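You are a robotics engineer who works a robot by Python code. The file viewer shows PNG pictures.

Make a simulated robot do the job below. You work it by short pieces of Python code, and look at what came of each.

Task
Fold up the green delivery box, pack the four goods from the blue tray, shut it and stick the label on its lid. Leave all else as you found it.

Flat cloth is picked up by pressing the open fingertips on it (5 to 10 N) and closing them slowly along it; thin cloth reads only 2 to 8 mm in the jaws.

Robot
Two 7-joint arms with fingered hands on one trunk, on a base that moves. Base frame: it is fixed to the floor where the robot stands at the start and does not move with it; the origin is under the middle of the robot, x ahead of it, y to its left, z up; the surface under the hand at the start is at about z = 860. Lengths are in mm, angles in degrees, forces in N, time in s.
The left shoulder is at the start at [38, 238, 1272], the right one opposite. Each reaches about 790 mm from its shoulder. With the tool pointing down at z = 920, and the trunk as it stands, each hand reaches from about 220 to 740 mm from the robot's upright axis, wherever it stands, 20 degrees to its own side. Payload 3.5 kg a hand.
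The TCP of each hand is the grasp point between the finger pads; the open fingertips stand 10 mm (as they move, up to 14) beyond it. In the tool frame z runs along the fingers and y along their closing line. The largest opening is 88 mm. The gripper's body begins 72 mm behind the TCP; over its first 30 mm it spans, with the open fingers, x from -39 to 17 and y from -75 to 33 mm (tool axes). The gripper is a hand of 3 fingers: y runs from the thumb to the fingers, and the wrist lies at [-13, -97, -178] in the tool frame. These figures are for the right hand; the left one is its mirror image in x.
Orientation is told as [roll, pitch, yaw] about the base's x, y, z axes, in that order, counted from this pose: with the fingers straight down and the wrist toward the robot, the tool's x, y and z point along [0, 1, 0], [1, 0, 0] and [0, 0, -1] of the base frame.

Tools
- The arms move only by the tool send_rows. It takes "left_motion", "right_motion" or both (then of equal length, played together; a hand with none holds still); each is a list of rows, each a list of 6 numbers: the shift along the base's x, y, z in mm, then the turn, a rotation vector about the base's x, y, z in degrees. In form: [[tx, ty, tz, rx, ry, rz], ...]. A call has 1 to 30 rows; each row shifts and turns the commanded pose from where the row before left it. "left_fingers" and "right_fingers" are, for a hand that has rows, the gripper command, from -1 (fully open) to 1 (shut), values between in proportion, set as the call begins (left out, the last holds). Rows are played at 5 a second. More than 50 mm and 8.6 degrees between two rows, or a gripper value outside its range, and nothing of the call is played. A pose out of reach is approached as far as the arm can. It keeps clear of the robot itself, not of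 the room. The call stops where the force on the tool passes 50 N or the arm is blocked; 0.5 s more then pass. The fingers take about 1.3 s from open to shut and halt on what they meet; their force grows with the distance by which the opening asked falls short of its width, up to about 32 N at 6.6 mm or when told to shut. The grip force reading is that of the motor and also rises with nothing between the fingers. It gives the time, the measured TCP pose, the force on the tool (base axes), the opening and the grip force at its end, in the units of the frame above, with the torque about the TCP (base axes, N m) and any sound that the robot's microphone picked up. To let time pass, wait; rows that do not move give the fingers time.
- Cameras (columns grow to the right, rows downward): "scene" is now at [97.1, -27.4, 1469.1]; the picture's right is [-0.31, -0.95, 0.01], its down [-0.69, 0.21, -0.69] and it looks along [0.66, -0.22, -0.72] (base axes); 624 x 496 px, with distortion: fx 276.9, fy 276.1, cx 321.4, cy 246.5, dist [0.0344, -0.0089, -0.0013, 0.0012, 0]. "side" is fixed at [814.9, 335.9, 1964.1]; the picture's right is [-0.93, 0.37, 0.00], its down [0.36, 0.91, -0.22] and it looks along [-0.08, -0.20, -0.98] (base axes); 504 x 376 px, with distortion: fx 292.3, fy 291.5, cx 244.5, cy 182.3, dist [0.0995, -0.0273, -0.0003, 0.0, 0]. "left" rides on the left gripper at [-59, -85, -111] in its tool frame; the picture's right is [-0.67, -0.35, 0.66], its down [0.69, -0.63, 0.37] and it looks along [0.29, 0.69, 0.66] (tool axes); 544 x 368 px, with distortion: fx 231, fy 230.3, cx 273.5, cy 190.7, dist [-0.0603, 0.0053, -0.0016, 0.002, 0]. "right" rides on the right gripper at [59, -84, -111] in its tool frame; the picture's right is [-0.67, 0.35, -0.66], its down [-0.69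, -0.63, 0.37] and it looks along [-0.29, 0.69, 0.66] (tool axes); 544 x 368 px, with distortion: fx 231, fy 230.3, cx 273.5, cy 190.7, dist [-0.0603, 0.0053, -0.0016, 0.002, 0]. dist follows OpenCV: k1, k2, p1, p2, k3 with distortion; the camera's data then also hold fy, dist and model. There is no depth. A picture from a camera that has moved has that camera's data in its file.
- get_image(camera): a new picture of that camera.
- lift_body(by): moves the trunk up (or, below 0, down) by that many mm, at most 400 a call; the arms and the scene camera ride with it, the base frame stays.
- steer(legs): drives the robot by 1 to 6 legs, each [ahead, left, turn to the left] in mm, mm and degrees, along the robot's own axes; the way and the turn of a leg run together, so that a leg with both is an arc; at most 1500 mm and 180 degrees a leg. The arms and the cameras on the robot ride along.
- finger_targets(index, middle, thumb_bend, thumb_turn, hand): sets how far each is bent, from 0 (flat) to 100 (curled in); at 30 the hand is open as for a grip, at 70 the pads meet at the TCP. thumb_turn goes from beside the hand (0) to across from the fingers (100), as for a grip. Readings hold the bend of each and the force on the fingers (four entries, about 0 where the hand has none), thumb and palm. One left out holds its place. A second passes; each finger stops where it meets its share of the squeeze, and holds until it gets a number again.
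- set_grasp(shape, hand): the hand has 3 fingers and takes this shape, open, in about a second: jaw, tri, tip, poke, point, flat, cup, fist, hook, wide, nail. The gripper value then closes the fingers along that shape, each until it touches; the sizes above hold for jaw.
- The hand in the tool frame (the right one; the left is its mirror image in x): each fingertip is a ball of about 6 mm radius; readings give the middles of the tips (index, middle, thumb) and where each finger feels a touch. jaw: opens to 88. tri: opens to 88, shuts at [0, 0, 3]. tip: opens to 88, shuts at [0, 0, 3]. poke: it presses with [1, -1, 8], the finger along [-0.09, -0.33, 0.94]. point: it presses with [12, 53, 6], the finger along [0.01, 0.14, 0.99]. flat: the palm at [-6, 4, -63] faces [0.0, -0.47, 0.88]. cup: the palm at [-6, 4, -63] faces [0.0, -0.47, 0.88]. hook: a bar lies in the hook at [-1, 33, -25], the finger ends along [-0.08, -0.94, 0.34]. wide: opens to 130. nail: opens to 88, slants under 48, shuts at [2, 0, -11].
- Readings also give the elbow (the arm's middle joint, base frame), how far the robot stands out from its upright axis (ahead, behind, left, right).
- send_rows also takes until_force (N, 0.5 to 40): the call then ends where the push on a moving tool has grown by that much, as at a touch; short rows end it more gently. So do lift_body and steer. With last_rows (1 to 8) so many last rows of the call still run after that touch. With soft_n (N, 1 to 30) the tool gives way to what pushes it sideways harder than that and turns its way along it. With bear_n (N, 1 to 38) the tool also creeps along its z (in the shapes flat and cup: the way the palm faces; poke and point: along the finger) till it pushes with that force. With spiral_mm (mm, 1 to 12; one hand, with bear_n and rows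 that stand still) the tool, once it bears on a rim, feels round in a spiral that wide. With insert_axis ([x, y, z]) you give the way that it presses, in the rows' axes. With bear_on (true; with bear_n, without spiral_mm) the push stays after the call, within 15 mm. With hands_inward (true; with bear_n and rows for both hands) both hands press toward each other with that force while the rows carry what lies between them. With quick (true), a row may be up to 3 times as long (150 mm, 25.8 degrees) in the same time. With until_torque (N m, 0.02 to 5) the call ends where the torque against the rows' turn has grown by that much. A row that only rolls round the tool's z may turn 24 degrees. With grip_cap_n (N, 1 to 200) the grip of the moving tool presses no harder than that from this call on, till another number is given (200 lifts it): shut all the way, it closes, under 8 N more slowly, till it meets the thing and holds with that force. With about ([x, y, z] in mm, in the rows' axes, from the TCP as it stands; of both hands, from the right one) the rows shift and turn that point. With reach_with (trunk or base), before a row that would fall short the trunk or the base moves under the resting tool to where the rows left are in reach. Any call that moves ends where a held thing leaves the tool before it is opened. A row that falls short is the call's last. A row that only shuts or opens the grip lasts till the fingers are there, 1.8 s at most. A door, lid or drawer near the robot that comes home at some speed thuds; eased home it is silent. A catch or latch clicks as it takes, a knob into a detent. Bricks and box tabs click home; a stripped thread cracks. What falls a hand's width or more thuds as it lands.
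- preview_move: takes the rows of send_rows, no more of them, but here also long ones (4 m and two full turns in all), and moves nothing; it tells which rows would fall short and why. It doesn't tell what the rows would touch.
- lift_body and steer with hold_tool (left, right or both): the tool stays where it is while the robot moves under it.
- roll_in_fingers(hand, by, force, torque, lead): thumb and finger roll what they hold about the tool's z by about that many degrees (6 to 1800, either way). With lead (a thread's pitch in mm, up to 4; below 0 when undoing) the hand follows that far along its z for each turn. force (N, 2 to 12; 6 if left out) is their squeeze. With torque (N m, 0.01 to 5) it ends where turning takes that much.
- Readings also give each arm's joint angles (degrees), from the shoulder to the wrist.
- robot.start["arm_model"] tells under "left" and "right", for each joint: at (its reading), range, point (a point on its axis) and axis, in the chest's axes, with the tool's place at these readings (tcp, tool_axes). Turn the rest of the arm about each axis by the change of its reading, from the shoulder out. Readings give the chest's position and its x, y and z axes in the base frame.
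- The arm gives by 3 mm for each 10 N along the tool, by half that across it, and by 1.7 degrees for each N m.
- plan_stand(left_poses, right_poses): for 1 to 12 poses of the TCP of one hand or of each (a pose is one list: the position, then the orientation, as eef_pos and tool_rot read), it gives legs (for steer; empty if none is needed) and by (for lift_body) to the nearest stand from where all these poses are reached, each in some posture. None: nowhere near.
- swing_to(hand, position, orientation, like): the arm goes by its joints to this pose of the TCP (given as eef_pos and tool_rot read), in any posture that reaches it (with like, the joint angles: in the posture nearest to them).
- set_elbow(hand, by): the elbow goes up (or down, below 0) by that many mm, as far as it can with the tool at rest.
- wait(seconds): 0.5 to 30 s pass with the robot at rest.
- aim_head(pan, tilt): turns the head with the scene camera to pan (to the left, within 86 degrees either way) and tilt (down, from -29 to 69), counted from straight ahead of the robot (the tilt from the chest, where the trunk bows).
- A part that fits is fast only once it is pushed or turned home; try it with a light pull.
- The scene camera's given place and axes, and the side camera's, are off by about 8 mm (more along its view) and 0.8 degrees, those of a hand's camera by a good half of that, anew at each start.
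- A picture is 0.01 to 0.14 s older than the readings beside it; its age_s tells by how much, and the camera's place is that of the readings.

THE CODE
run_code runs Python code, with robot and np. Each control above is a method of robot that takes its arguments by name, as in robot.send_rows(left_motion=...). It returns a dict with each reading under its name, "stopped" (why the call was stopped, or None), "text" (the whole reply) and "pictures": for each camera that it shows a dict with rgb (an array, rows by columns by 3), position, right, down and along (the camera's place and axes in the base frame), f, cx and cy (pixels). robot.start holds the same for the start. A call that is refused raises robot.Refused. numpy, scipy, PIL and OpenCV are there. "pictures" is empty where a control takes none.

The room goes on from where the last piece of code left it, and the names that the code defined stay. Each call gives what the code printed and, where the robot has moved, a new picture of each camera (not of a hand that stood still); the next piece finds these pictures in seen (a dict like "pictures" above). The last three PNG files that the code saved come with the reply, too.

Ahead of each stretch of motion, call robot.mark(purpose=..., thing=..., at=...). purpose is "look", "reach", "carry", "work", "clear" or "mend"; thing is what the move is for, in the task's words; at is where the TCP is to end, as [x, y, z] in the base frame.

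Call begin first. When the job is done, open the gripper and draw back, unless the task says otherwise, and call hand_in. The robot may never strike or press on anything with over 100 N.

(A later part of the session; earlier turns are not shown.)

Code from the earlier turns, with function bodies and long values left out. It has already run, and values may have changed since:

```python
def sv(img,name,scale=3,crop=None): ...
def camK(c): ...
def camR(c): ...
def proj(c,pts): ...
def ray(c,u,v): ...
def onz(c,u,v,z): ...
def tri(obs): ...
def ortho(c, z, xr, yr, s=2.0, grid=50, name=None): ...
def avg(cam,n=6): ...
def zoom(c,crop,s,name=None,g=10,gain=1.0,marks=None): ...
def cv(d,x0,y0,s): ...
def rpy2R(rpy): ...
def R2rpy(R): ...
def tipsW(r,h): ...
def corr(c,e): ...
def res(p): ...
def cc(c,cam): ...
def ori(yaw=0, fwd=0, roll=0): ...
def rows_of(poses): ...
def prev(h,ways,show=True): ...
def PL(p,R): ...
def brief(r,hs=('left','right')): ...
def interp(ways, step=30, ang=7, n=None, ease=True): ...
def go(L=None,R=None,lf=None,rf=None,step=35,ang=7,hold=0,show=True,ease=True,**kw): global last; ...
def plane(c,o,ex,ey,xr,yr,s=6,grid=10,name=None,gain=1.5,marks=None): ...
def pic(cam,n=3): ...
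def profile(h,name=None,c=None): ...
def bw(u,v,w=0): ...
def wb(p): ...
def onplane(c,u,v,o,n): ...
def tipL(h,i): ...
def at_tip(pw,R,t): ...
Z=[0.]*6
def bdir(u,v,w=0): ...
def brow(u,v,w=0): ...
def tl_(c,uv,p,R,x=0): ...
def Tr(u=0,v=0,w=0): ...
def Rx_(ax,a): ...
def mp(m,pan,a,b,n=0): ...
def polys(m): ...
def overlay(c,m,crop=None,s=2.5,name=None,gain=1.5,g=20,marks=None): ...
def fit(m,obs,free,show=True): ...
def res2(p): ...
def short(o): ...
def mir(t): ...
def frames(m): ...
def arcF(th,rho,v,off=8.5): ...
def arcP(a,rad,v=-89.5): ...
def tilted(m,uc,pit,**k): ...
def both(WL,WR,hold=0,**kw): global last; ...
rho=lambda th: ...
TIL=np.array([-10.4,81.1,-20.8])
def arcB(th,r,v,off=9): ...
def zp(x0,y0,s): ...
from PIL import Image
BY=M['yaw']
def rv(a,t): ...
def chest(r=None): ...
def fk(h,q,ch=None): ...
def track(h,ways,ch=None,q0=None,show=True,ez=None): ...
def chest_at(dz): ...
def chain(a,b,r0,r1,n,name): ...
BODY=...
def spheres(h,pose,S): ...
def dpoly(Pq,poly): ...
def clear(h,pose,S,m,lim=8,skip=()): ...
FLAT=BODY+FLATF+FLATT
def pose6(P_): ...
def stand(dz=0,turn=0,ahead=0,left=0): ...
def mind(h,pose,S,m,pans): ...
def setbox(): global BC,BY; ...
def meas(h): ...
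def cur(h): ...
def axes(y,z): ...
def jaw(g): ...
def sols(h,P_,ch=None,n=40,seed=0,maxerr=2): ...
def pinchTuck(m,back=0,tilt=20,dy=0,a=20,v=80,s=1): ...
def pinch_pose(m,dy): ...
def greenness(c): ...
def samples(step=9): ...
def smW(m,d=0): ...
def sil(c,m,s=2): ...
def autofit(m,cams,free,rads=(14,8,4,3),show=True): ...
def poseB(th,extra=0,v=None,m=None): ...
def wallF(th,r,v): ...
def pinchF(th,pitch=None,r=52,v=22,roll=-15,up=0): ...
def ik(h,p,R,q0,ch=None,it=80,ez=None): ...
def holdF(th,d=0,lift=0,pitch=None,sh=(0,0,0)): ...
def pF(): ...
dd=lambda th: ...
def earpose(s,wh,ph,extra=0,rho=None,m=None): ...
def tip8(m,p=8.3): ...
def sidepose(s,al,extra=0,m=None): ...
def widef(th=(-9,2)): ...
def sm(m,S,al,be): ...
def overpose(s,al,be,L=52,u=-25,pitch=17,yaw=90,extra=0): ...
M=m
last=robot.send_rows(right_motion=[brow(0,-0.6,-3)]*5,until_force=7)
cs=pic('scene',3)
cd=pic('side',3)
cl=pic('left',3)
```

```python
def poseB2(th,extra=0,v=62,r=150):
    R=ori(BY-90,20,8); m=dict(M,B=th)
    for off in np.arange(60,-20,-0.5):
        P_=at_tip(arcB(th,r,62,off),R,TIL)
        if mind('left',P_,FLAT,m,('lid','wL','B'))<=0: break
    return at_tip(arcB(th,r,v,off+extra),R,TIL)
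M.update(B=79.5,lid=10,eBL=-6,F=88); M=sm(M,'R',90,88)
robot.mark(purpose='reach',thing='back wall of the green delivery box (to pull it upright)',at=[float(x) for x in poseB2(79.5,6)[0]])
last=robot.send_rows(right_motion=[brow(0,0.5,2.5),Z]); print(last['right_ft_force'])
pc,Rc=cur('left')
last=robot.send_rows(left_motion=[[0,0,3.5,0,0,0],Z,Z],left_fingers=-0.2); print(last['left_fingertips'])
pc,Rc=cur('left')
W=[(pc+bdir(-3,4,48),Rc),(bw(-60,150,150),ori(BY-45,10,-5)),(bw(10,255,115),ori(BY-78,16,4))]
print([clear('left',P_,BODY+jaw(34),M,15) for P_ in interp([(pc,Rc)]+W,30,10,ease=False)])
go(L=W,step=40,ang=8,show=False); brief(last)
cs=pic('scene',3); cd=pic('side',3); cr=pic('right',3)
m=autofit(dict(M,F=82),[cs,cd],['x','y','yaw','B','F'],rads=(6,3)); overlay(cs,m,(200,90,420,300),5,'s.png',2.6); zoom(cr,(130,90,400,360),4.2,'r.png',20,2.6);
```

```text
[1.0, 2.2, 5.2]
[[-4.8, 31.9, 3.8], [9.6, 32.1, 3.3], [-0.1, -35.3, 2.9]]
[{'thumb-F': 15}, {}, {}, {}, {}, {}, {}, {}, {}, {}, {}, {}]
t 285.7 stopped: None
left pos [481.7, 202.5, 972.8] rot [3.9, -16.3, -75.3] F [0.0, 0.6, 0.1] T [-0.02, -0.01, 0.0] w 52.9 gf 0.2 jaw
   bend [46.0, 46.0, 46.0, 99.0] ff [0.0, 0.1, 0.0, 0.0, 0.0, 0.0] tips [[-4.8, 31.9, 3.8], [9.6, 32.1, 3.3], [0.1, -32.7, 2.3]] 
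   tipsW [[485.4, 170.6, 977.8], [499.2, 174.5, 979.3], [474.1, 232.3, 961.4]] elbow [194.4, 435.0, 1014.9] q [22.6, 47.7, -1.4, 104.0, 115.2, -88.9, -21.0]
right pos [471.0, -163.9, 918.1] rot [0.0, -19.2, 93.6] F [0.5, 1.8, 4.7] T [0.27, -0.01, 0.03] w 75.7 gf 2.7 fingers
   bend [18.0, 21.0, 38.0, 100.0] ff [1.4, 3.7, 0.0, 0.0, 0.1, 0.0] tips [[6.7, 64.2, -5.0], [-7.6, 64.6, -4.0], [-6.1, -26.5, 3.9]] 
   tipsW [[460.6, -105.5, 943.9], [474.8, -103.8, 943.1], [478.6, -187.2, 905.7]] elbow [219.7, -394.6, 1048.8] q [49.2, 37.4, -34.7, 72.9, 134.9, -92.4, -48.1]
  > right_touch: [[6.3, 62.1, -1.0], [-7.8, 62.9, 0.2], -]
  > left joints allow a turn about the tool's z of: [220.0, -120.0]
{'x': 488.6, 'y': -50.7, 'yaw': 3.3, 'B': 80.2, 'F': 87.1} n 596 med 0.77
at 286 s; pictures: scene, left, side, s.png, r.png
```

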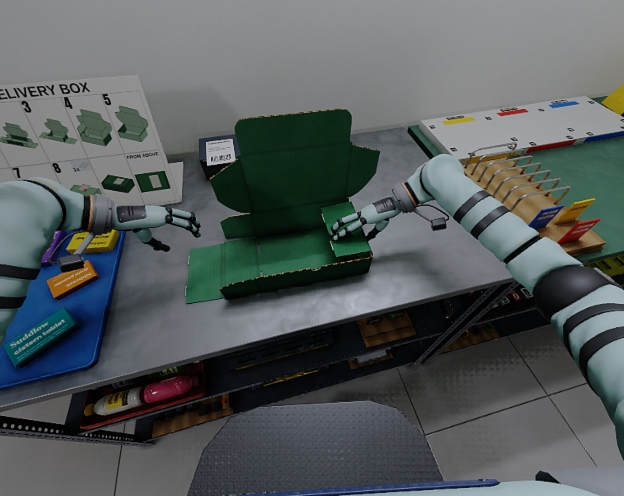

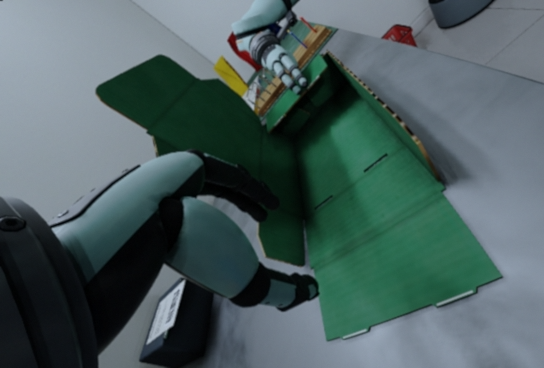

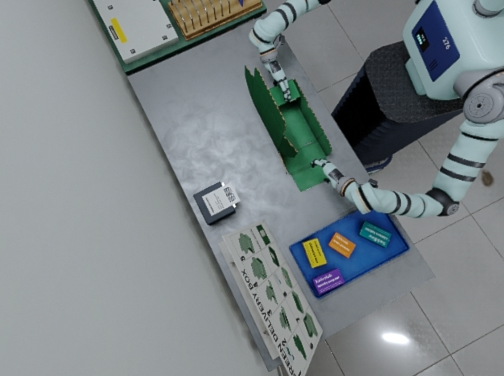

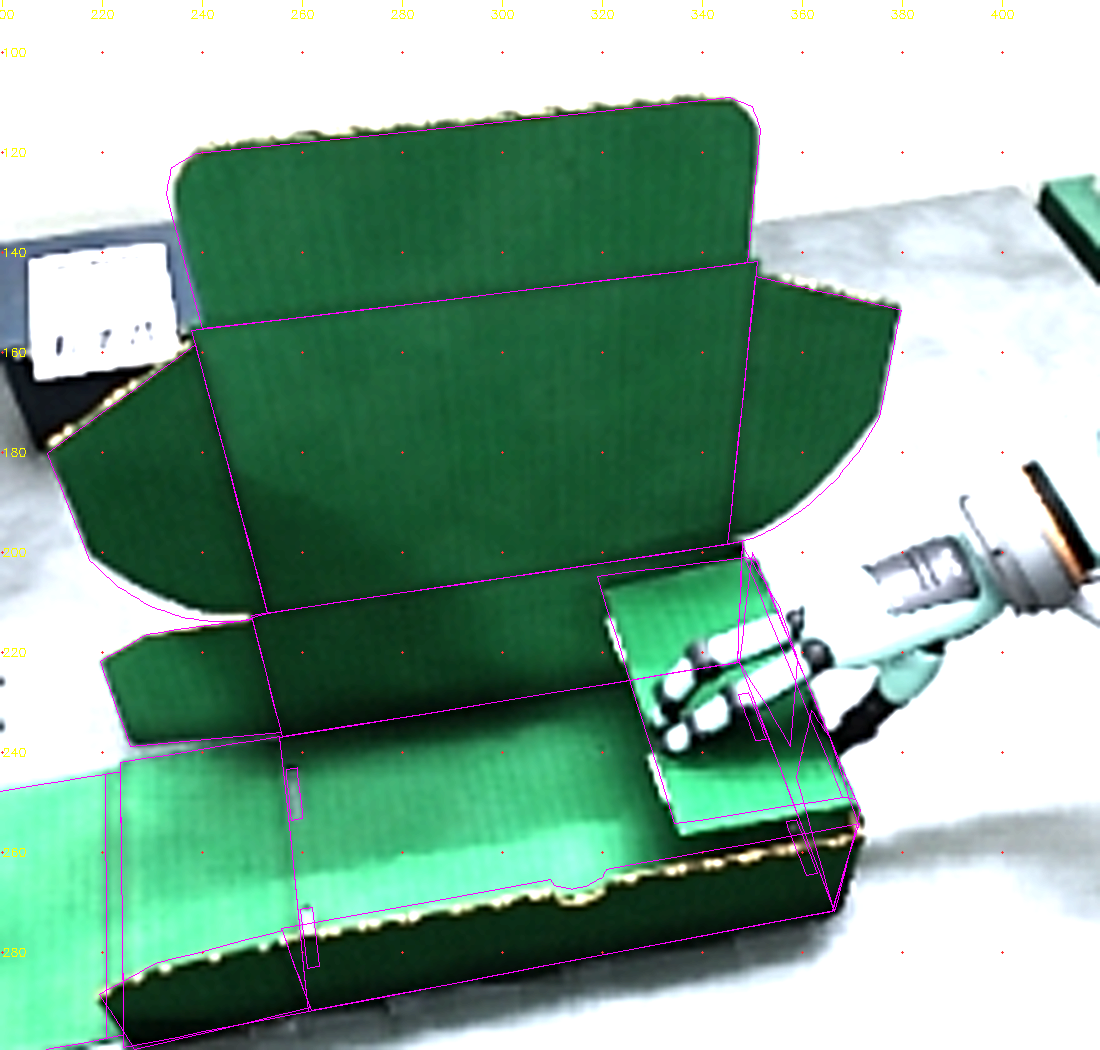

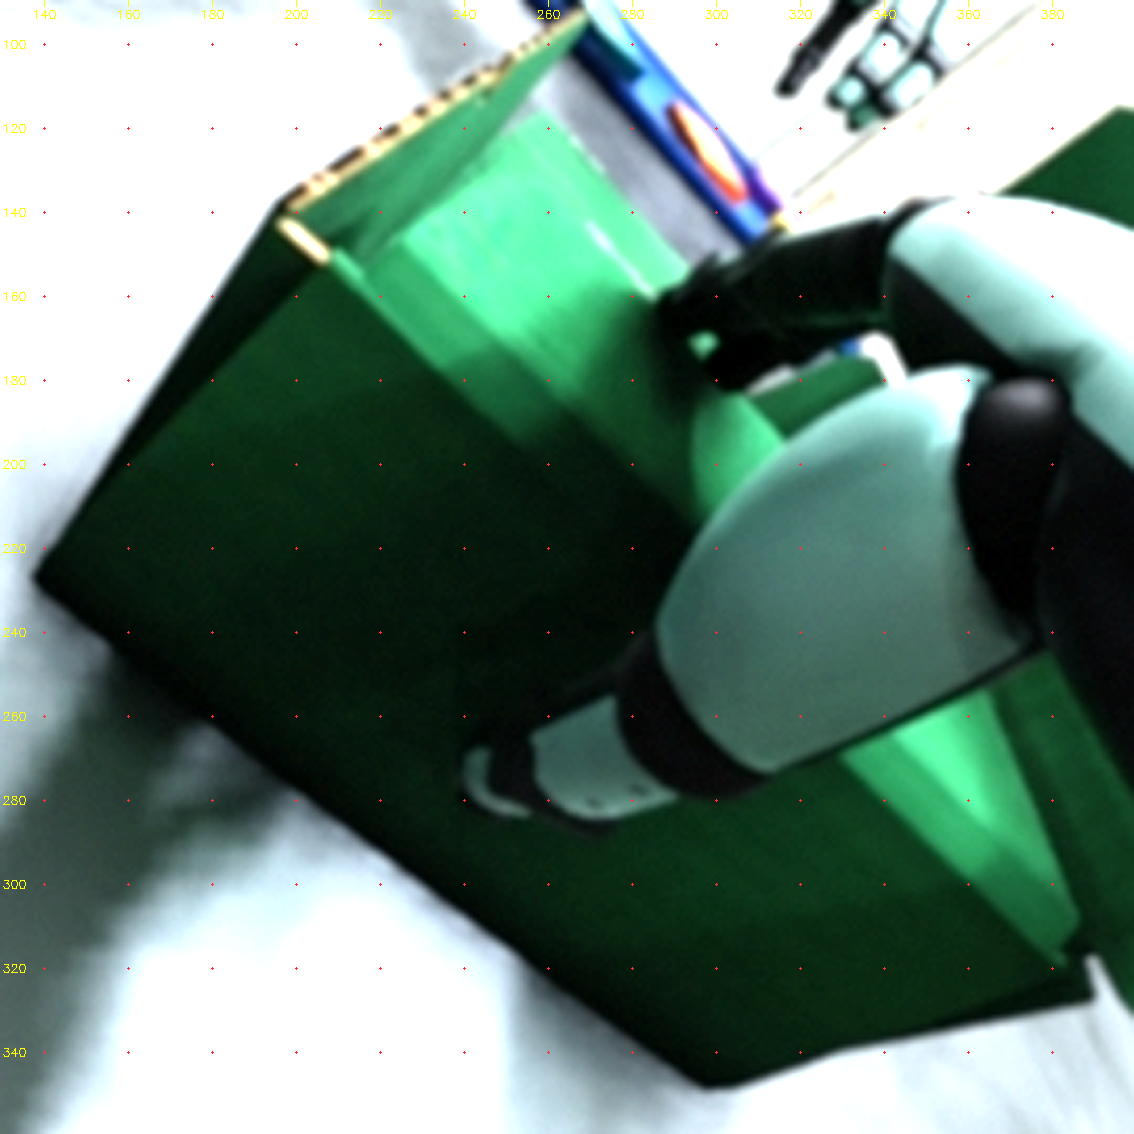

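```python
cl=pic('left',8)
im=zoom(cl,(245,35,365,160),9,None,10,1.0); g=(255*(np.clip(im/255.*1.6,0,1))**0.6).astype(np.uint8); Image.fromarray(g).save('l.png')
m=dict(M,F=85,B=80,eFR=92,eBR=105); im=overlay(cl,m,(245,35,365,160),9,'l2.png',2.6,10)
print(np.round(wb(onplane(cr,*zp(130,90,4.2)(281,208),bw(0,-120,0),bdir(0,1,0))),1))
```

```text
[ -90.5 -120.    76.7]
at 286 s; pictures: l.png, l2.png
```

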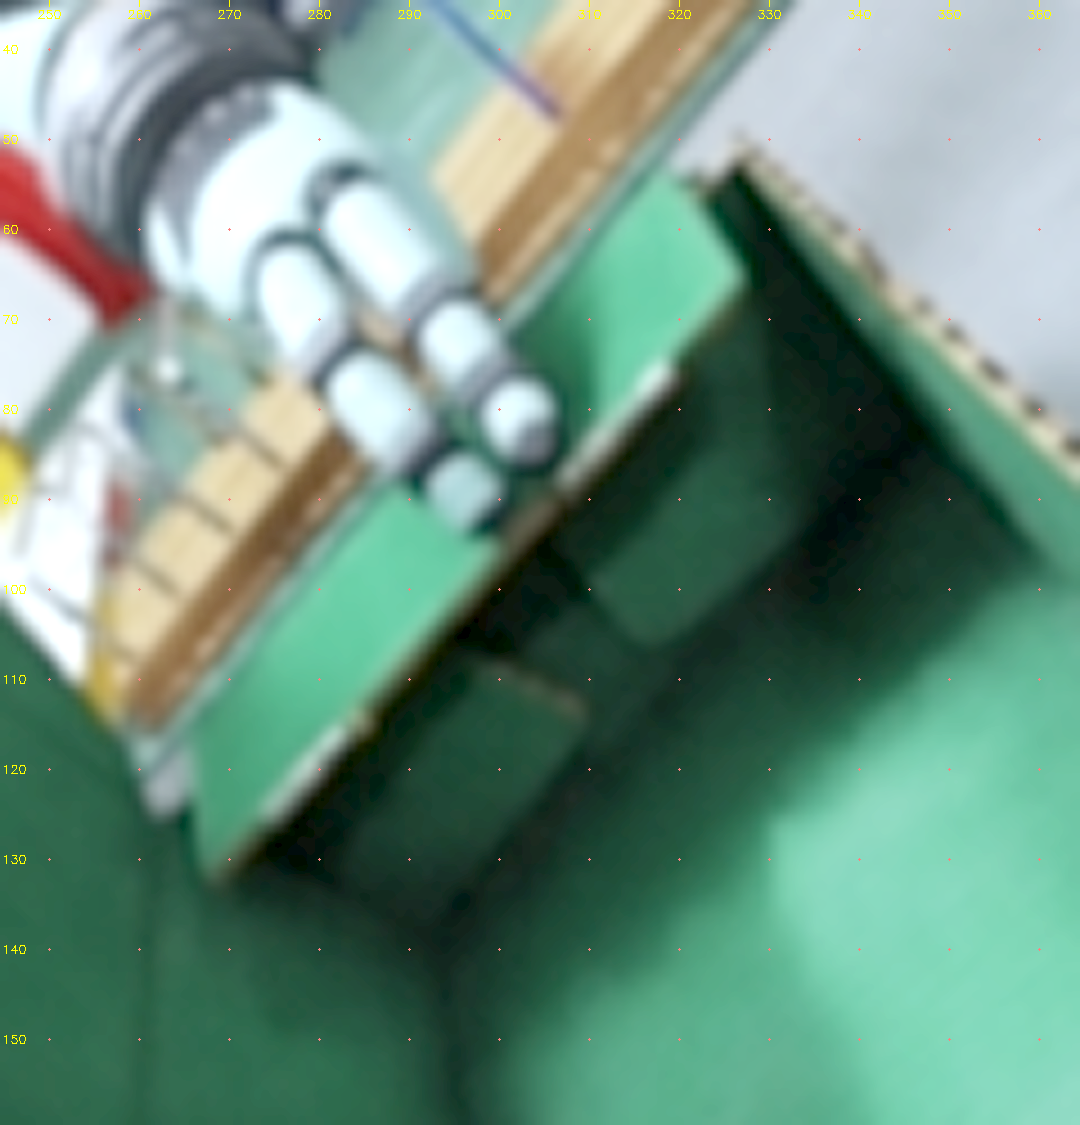

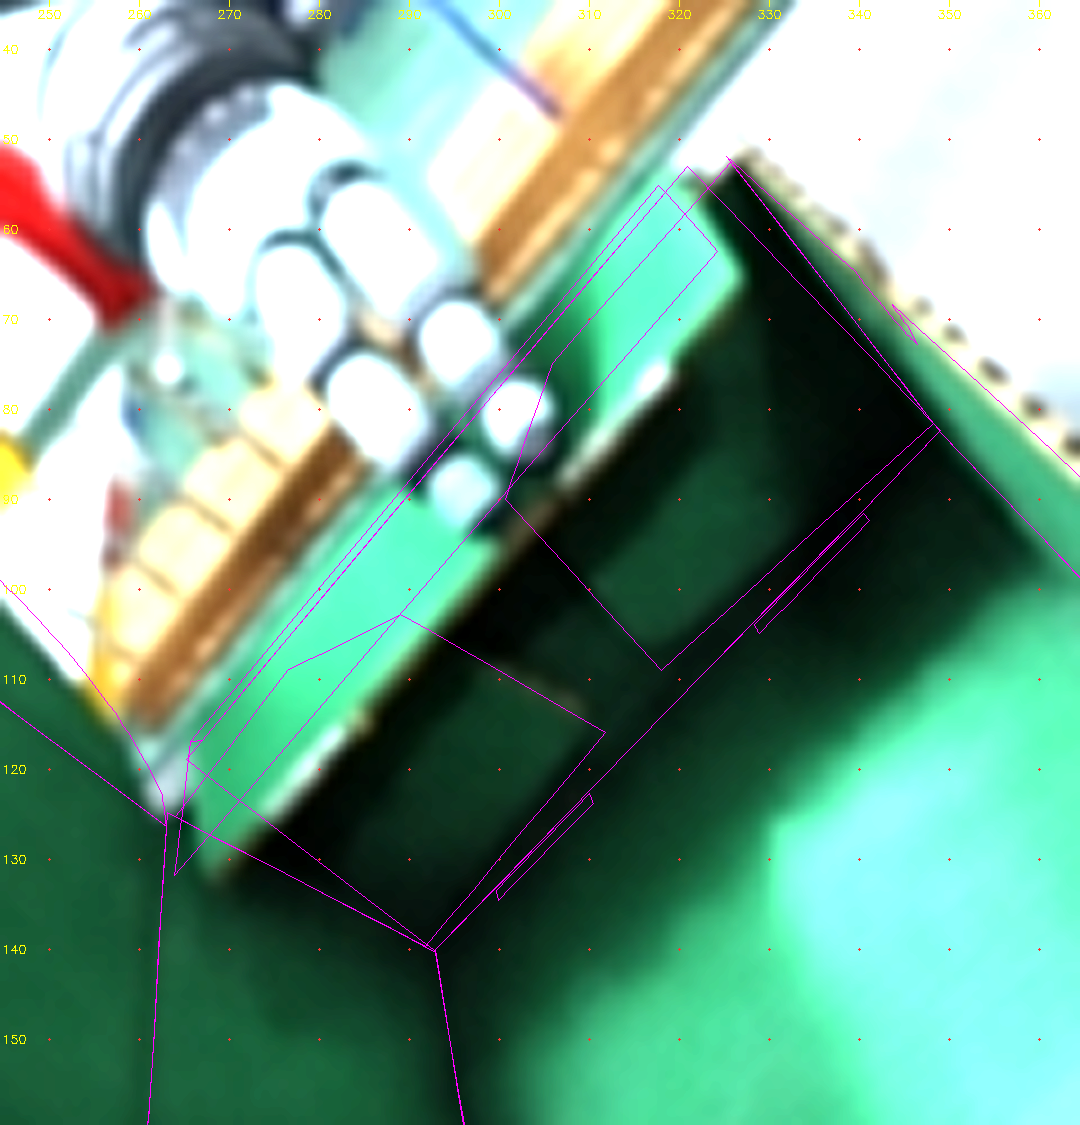

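```python
M.update(x=488.0,y=-50.8,yaw=3.4,F=84,B=80,eFR=90,eBR=100); setbox()
last=robot.set_grasp(shape='flat',hand='left')
Pb=poseB2(80,5); tb=wb(Pb[0]+Pb[1]@TIL); print(tb)
W=[at_tip(bw(55,205,150),ori(BY-84,18,6),TIL),at_tip(bw(tb[0]+6,196,tb[2]),Pb[1],TIL),poseB2(80,7,120),Pb]
print([clear('left',P_,FLAT,M,8) for P_ in interp([cur('left')]+W,25,10,ease=False)])
go(L=W,step=35,show=False)
robot.mark(purpose='work',thing='back wall of the green delivery box (pull it upright)',at=[float(x) for x in poseB2(92)[0]])
both([poseB2(t) for t in(81,84,87,90,92)],None,hold=2); brief(last); print(np.round([wb(t) for t in tipsW(last,'right')],1))
cs=pic('scene',3); cd=pic('side',3); cr=pic('right',3)
m=autofit(dict(M,B=88,lid=14),[cs,cd],['x','y','yaw','B','lid','F'],rads=(8,4,3)); overlay(cs,m,(200,90,420,300),5,'s.png',2.6); zoom(cr,(130,90,420,368),4,'r.png',20,2.6);
```

```text
[130.9  62.  146. ]
[{}, {}, {}, {}, {}, {}, {}, {}, {}, {}, {}, {}, {'thumb-lid': 5, 'thumb-wL': 6}]
t 291.2 stopped: None
left pos [590.3, 87.6, 966.2] rot [8.5, -19.7, -89.5] F [0.8, -0.7, 0.4] T [0.0, 0.0, 0.0] w 0.0 gf 0.1 flat
   bend [1.0, 0.0, 32.0, 0.0] ff [0.0, 0.0, 0.0, 0.0, 0.1, 0.0] tips [[-9.3, 77.8, -16.8], [9.0, 88.8, -16.6], [-35.2, 46.9, -40.9]] 
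   tipsW [[579.2, 19.4, 1006.8], [597.4, 10.0, 1012.8], [549.7, 55.0, 1015.2]] elbow [302.7, 320.9, 1039.2] q [49.2, 30.9, -12.7, 68.8, 113.6, -91.3, -41.4]
right pos [470.5, -164.2, 918.1] rot [-0.1, -19.1, 93.6] F [0.6, 2.1, 4.9] T [0.21, -0.02, 0.02] w 60.4 gf 2.0 fingers
   bend [31.0, 26.0, 37.0, 100.0] ff [1.3, 3.6, 0.0, 0.0, 0.0, 0.0] tips [[8.7, 48.3, 3.1], [-7.6, 52.2, 6.7], [-6.1, -26.5, 3.9]] 
   tipsW [[458.9, -118.2, 931.0], [474.9, -112.3, 928.9], [478.1, -187.5, 905.8]] elbow [213.2, -400.1, 1048.3] q [49.1, 37.6, -34.8, 73.2, 134.8, -92.3, -48.0]
  > left_mean force: [-0.26, 0.05, -0.24]
  > right_mean force: [0.06, 1.97, 3.97]
  > right_touch: [[8.1, 43.9, 7.1], [-7.1, 50.9, 10.9], -]
  > left joints allow a turn about the tool's z of: [60.0, -210.0]
[[ -33.1  -65.5   71.5]
 [ -16.8  -60.6   69.4]
 [ -18.  -135.9   46.3]]
{'x': 495.5, 'y': -52.9, 'yaw': 5.9, 'B': 97.8, 'lid': 4.3, 'F': 79.6} n 365 med 0.73
at 293 s; pictures: scene, right, left, side, s.png, r.png
```

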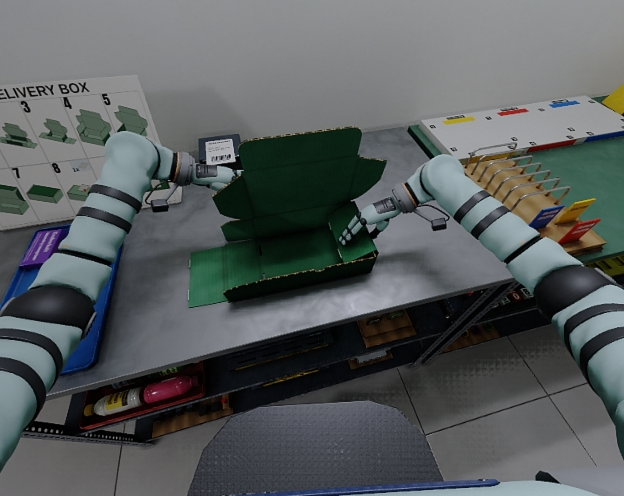

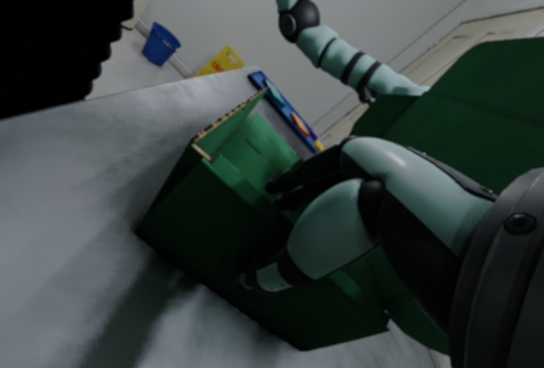

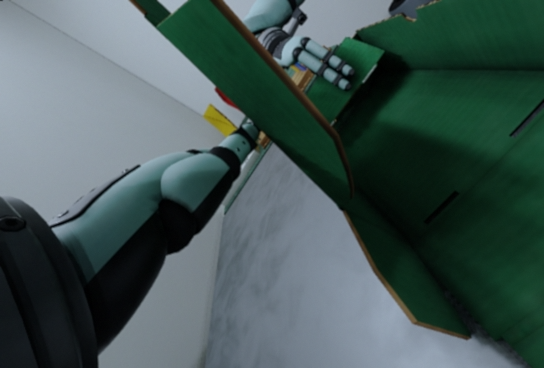

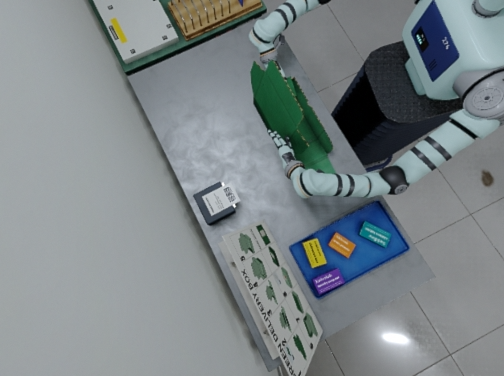

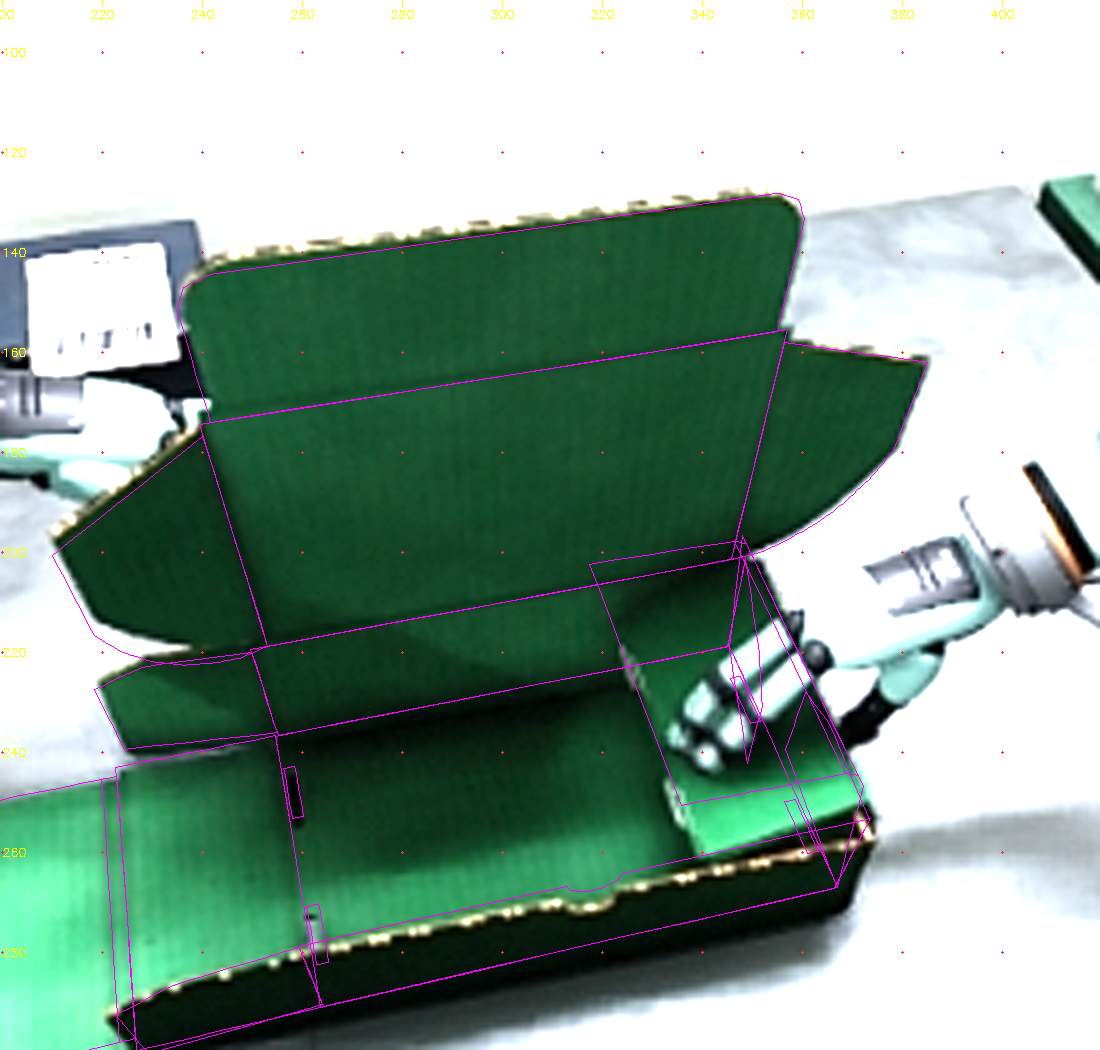

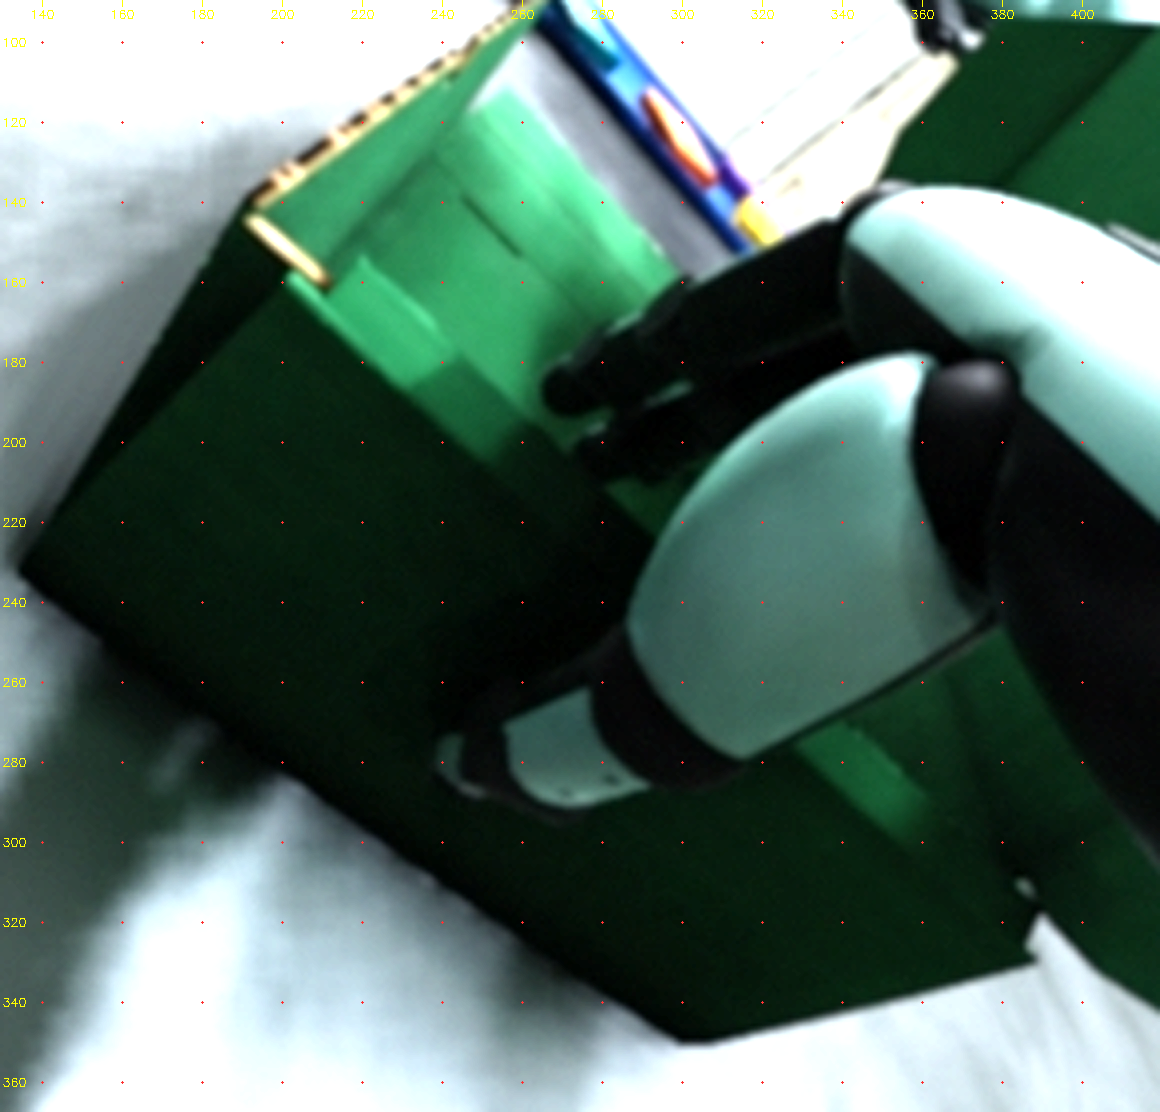

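```python
M=dict(M,B=88,lid=14); M=sm(M,'R',88,112)
M=autofit(M,[cs,cd],['x','y','yaw','B','lid'],rads=(5,3)); setbox()
print('outer bottom',np.round(wb(onz(cr,*zp(130,90,4)(20,568),862)),1),np.round(wb(onz(cr,*zp(130,90,4)(690,1043),860)),1),np.round([wb(t) for t in tipsW(last,'right')],1))
robot.mark(purpose='work',thing='right inner wall of the green delivery box',at=[float(x) for x in bw(-20,-108,48)])
last=robot.send_rows(right_motion=[brow(0,2.5,0),brow(0,2.5,0)]); print(last['right_ft_force'],last['right_finger forces'])
last=robot.finger_targets(hand='right',index=46,middle=46); brief(last,('right',)); print(np.round([wb(t) for t in tipsW(last,'right')],1))
cl=pic('left',4); im=zoom(cl,(260,0,460,160),6,None,10,1.0); Image.fromarray((255*(np.clip(im/255.*1.5,0,1))**0.65).astype(np.uint8)).save('l.png')
```

```text
{'x': 486.9, 'y': -52.6, 'yaw': 4.2, 'B': 84.6, 'lid': 19.4} n 353 med 0.69
outer bottom [ -81.1 -127.4    2.5] [  84.  -124.1    0.5] [[ -32.7  -63.3   71.5]
 [ -16.4  -58.7   69.4]
 [ -18.6 -133.9   46.3]]
[0.4, 1.5, 0.3] [0.1, 1.6, 0.0, 0.1, 0.0, 0.1]
t 295.8 stopped: None
right pos [470.0, -162.7, 916.2] rot [0.0, -18.9, 93.5] F [0.9, 0.5, 0.8] T [0.0, 0.0, 0.01] w 67.8 gf 0.6 fingers
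   bend [32.0, 20.0, 51.0, 100.0] ff [1.4, 0.0, 0.0, 0.0, 0.3, 0.0] tips [[5.3, 47.5, 2.3], [-15.7, 57.9, 6.8], [-8.5, -33.8, 2.1]] 
   tipsW [[461.9, -117.4, 929.4], [482.2, -104.9, 928.5], [480.4, -193.4, 903.3]] elbow [214.4, -399.1, 1045.4] q [49.1, 37.5, -35.0, 73.6, 134.3, -92.0, -47.7]
  > left_mean force: [0.12, 0.08, -0.15]
  > right_mean force: [-0.18, 0.22, 1.2]
  > right_touch: [[6.2, 45.8, 5.8], -, -]
[[ -29.6  -62.8   69.9]
 [  -8.5  -51.8   69. ]
 [ -16.8 -140.    43.8]]
at 296 s; pictures: scene, right, side, l.png
```

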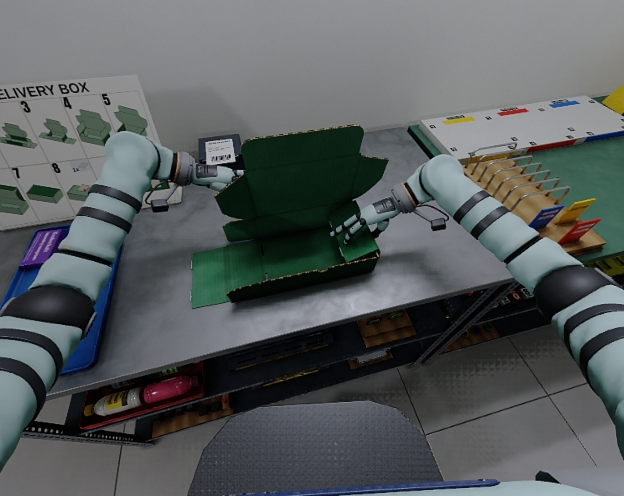

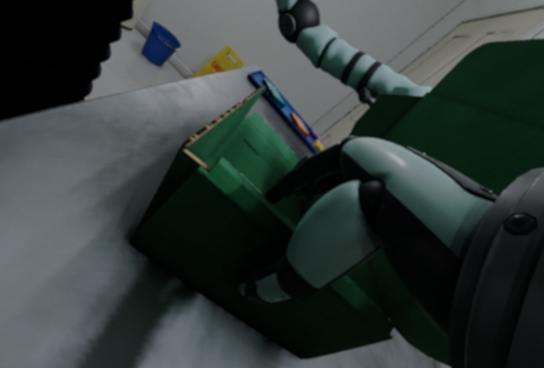

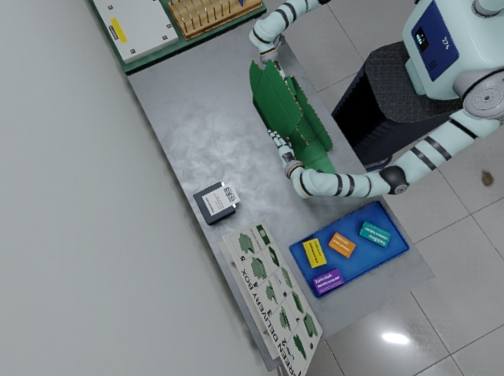

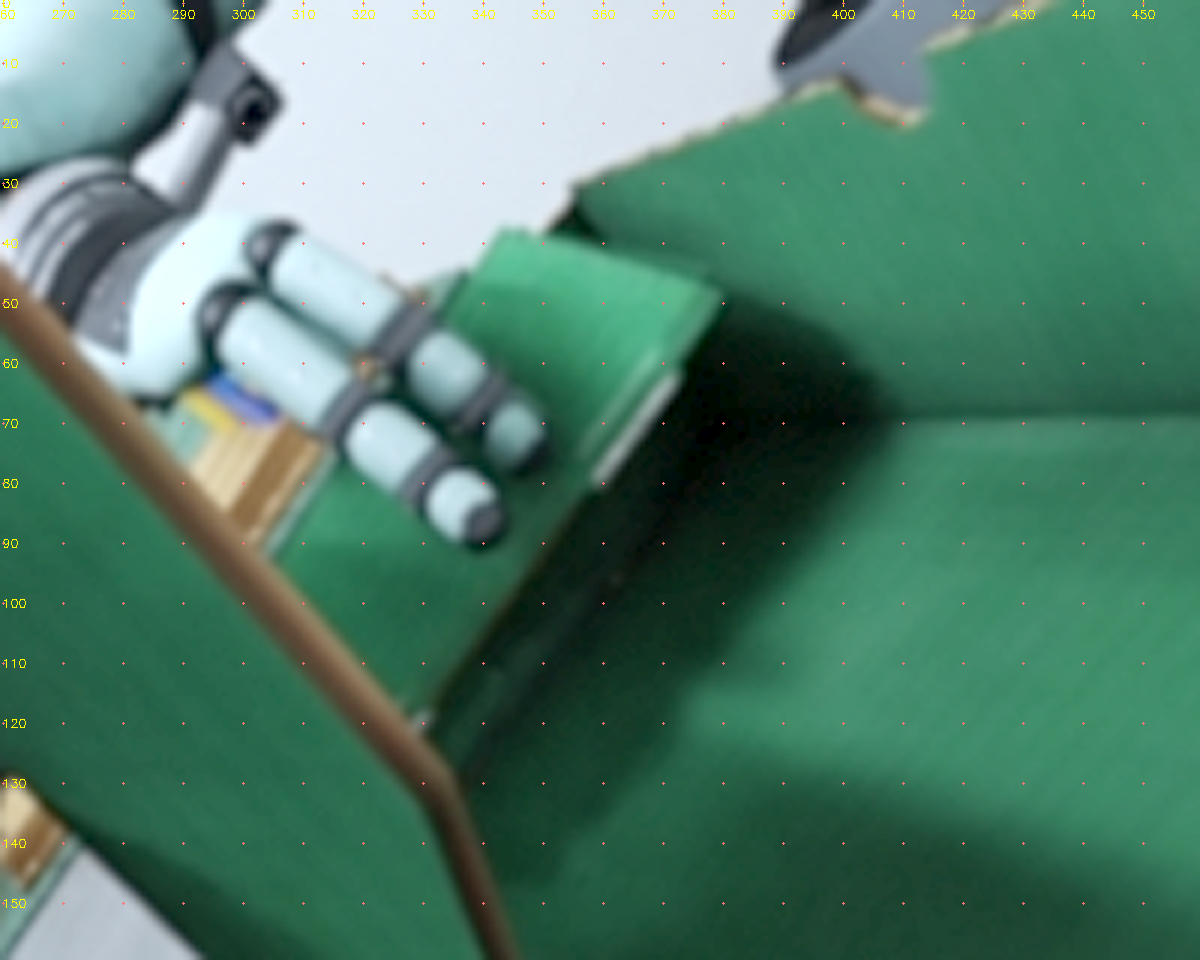

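```python
pc,Rc=cur('right'); print(wb(pc))
tgt=(bw(-20,-120,47),ori(BY+90,4))
W=interp([(pc,Rc),tgt],100,100,n=6,ease=False)[1:]
both(None,W,hold=2,right_fingers=1); brief(last); print(np.round([wb(t) for t in tipsW(last,'right')],1))
cl=pic('left',4); im=zoom(cl,(260,0,460,160),6,None,10,1.0); Image.fromarray((255*(np.clip(im/255.*1.5,0,1))**0.65).astype(np.uint8)).save('l.png')
cs=pic('scene',3); zoom(cs,(200,110,420,320),5,'s.png',20,2.4); cr=pic('right',3); zoom(cr,(100,70,420,368),3.6,'r.png',20,2.6);
```

```text
[ -24.9 -108.6   56.7]
t 298.2 stopped: None
left pos [589.1, 88.2, 966.8] rot [8.6, -19.8, -89.6] F [0.3, 1.0, 0.3] T [-0.01, 0.01, -0.04] w 0.0 gf 0.1 flat
   bend [1.0, 0.0, 32.0, 0.0] ff [0.1, 0.1, 0.0, 0.0, 0.3, 0.0] tips [[-9.3, 77.8, -16.8], [9.0, 88.8, -16.6], [-34.0, 47.9, -40.4]] 
   tipsW [[577.9, 20.1, 1007.5], [596.1, 10.7, 1013.6], [549.7, 54.7, 1015.8]] elbow [306.8, 318.7, 1040.6] q [49.3, 30.8, -12.7, 68.4, 113.6, -91.3, -41.7]
right pos [474.9, -170.3, 913.0] rot [-0.5, -5.0, 94.5] F [-3.7, 5.4, 12.7] T [0.48, -0.16, 0.11] w 36.3 gf 5.0 wide
   bend [46.0, 56.0, 46.0, 100.0] ff [0.1, 20.3, 0.1, 0.0, 7.6, 0.1] tips [[5.7, 31.9, 3.6], [-11.3, 15.3, 9.6], [-1.2, -34.2, 3.4]] 
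   tipsW [[466.7, -138.7, 912.1], [485.0, -153.4, 904.9], [478.8, -203.9, 906.6]] elbow [232.0, -400.1, 1072.2] q [54.3, 39.0, -41.0, 76.1, 125.4, -92.9, -40.4]
  > left_mean force: [-0.08, 0.04, 0.36]
  > right_mean force: [-2.47, 4.9, 13.42]
  > right_touch: [-, [-14.5, 14.1, 14.3], [-0.7, -30.2, 2.7]]
  > right joints allow a turn about the tool's z of: [150.0, -190.0]
[[ -26.4  -84.4   52.6]
 [  -9.3 -100.4   45.4]
 [ -19.1 -150.3   47.1]]
at 298 s; pictures: scene, right, side, l.png, s.png, r.png
```

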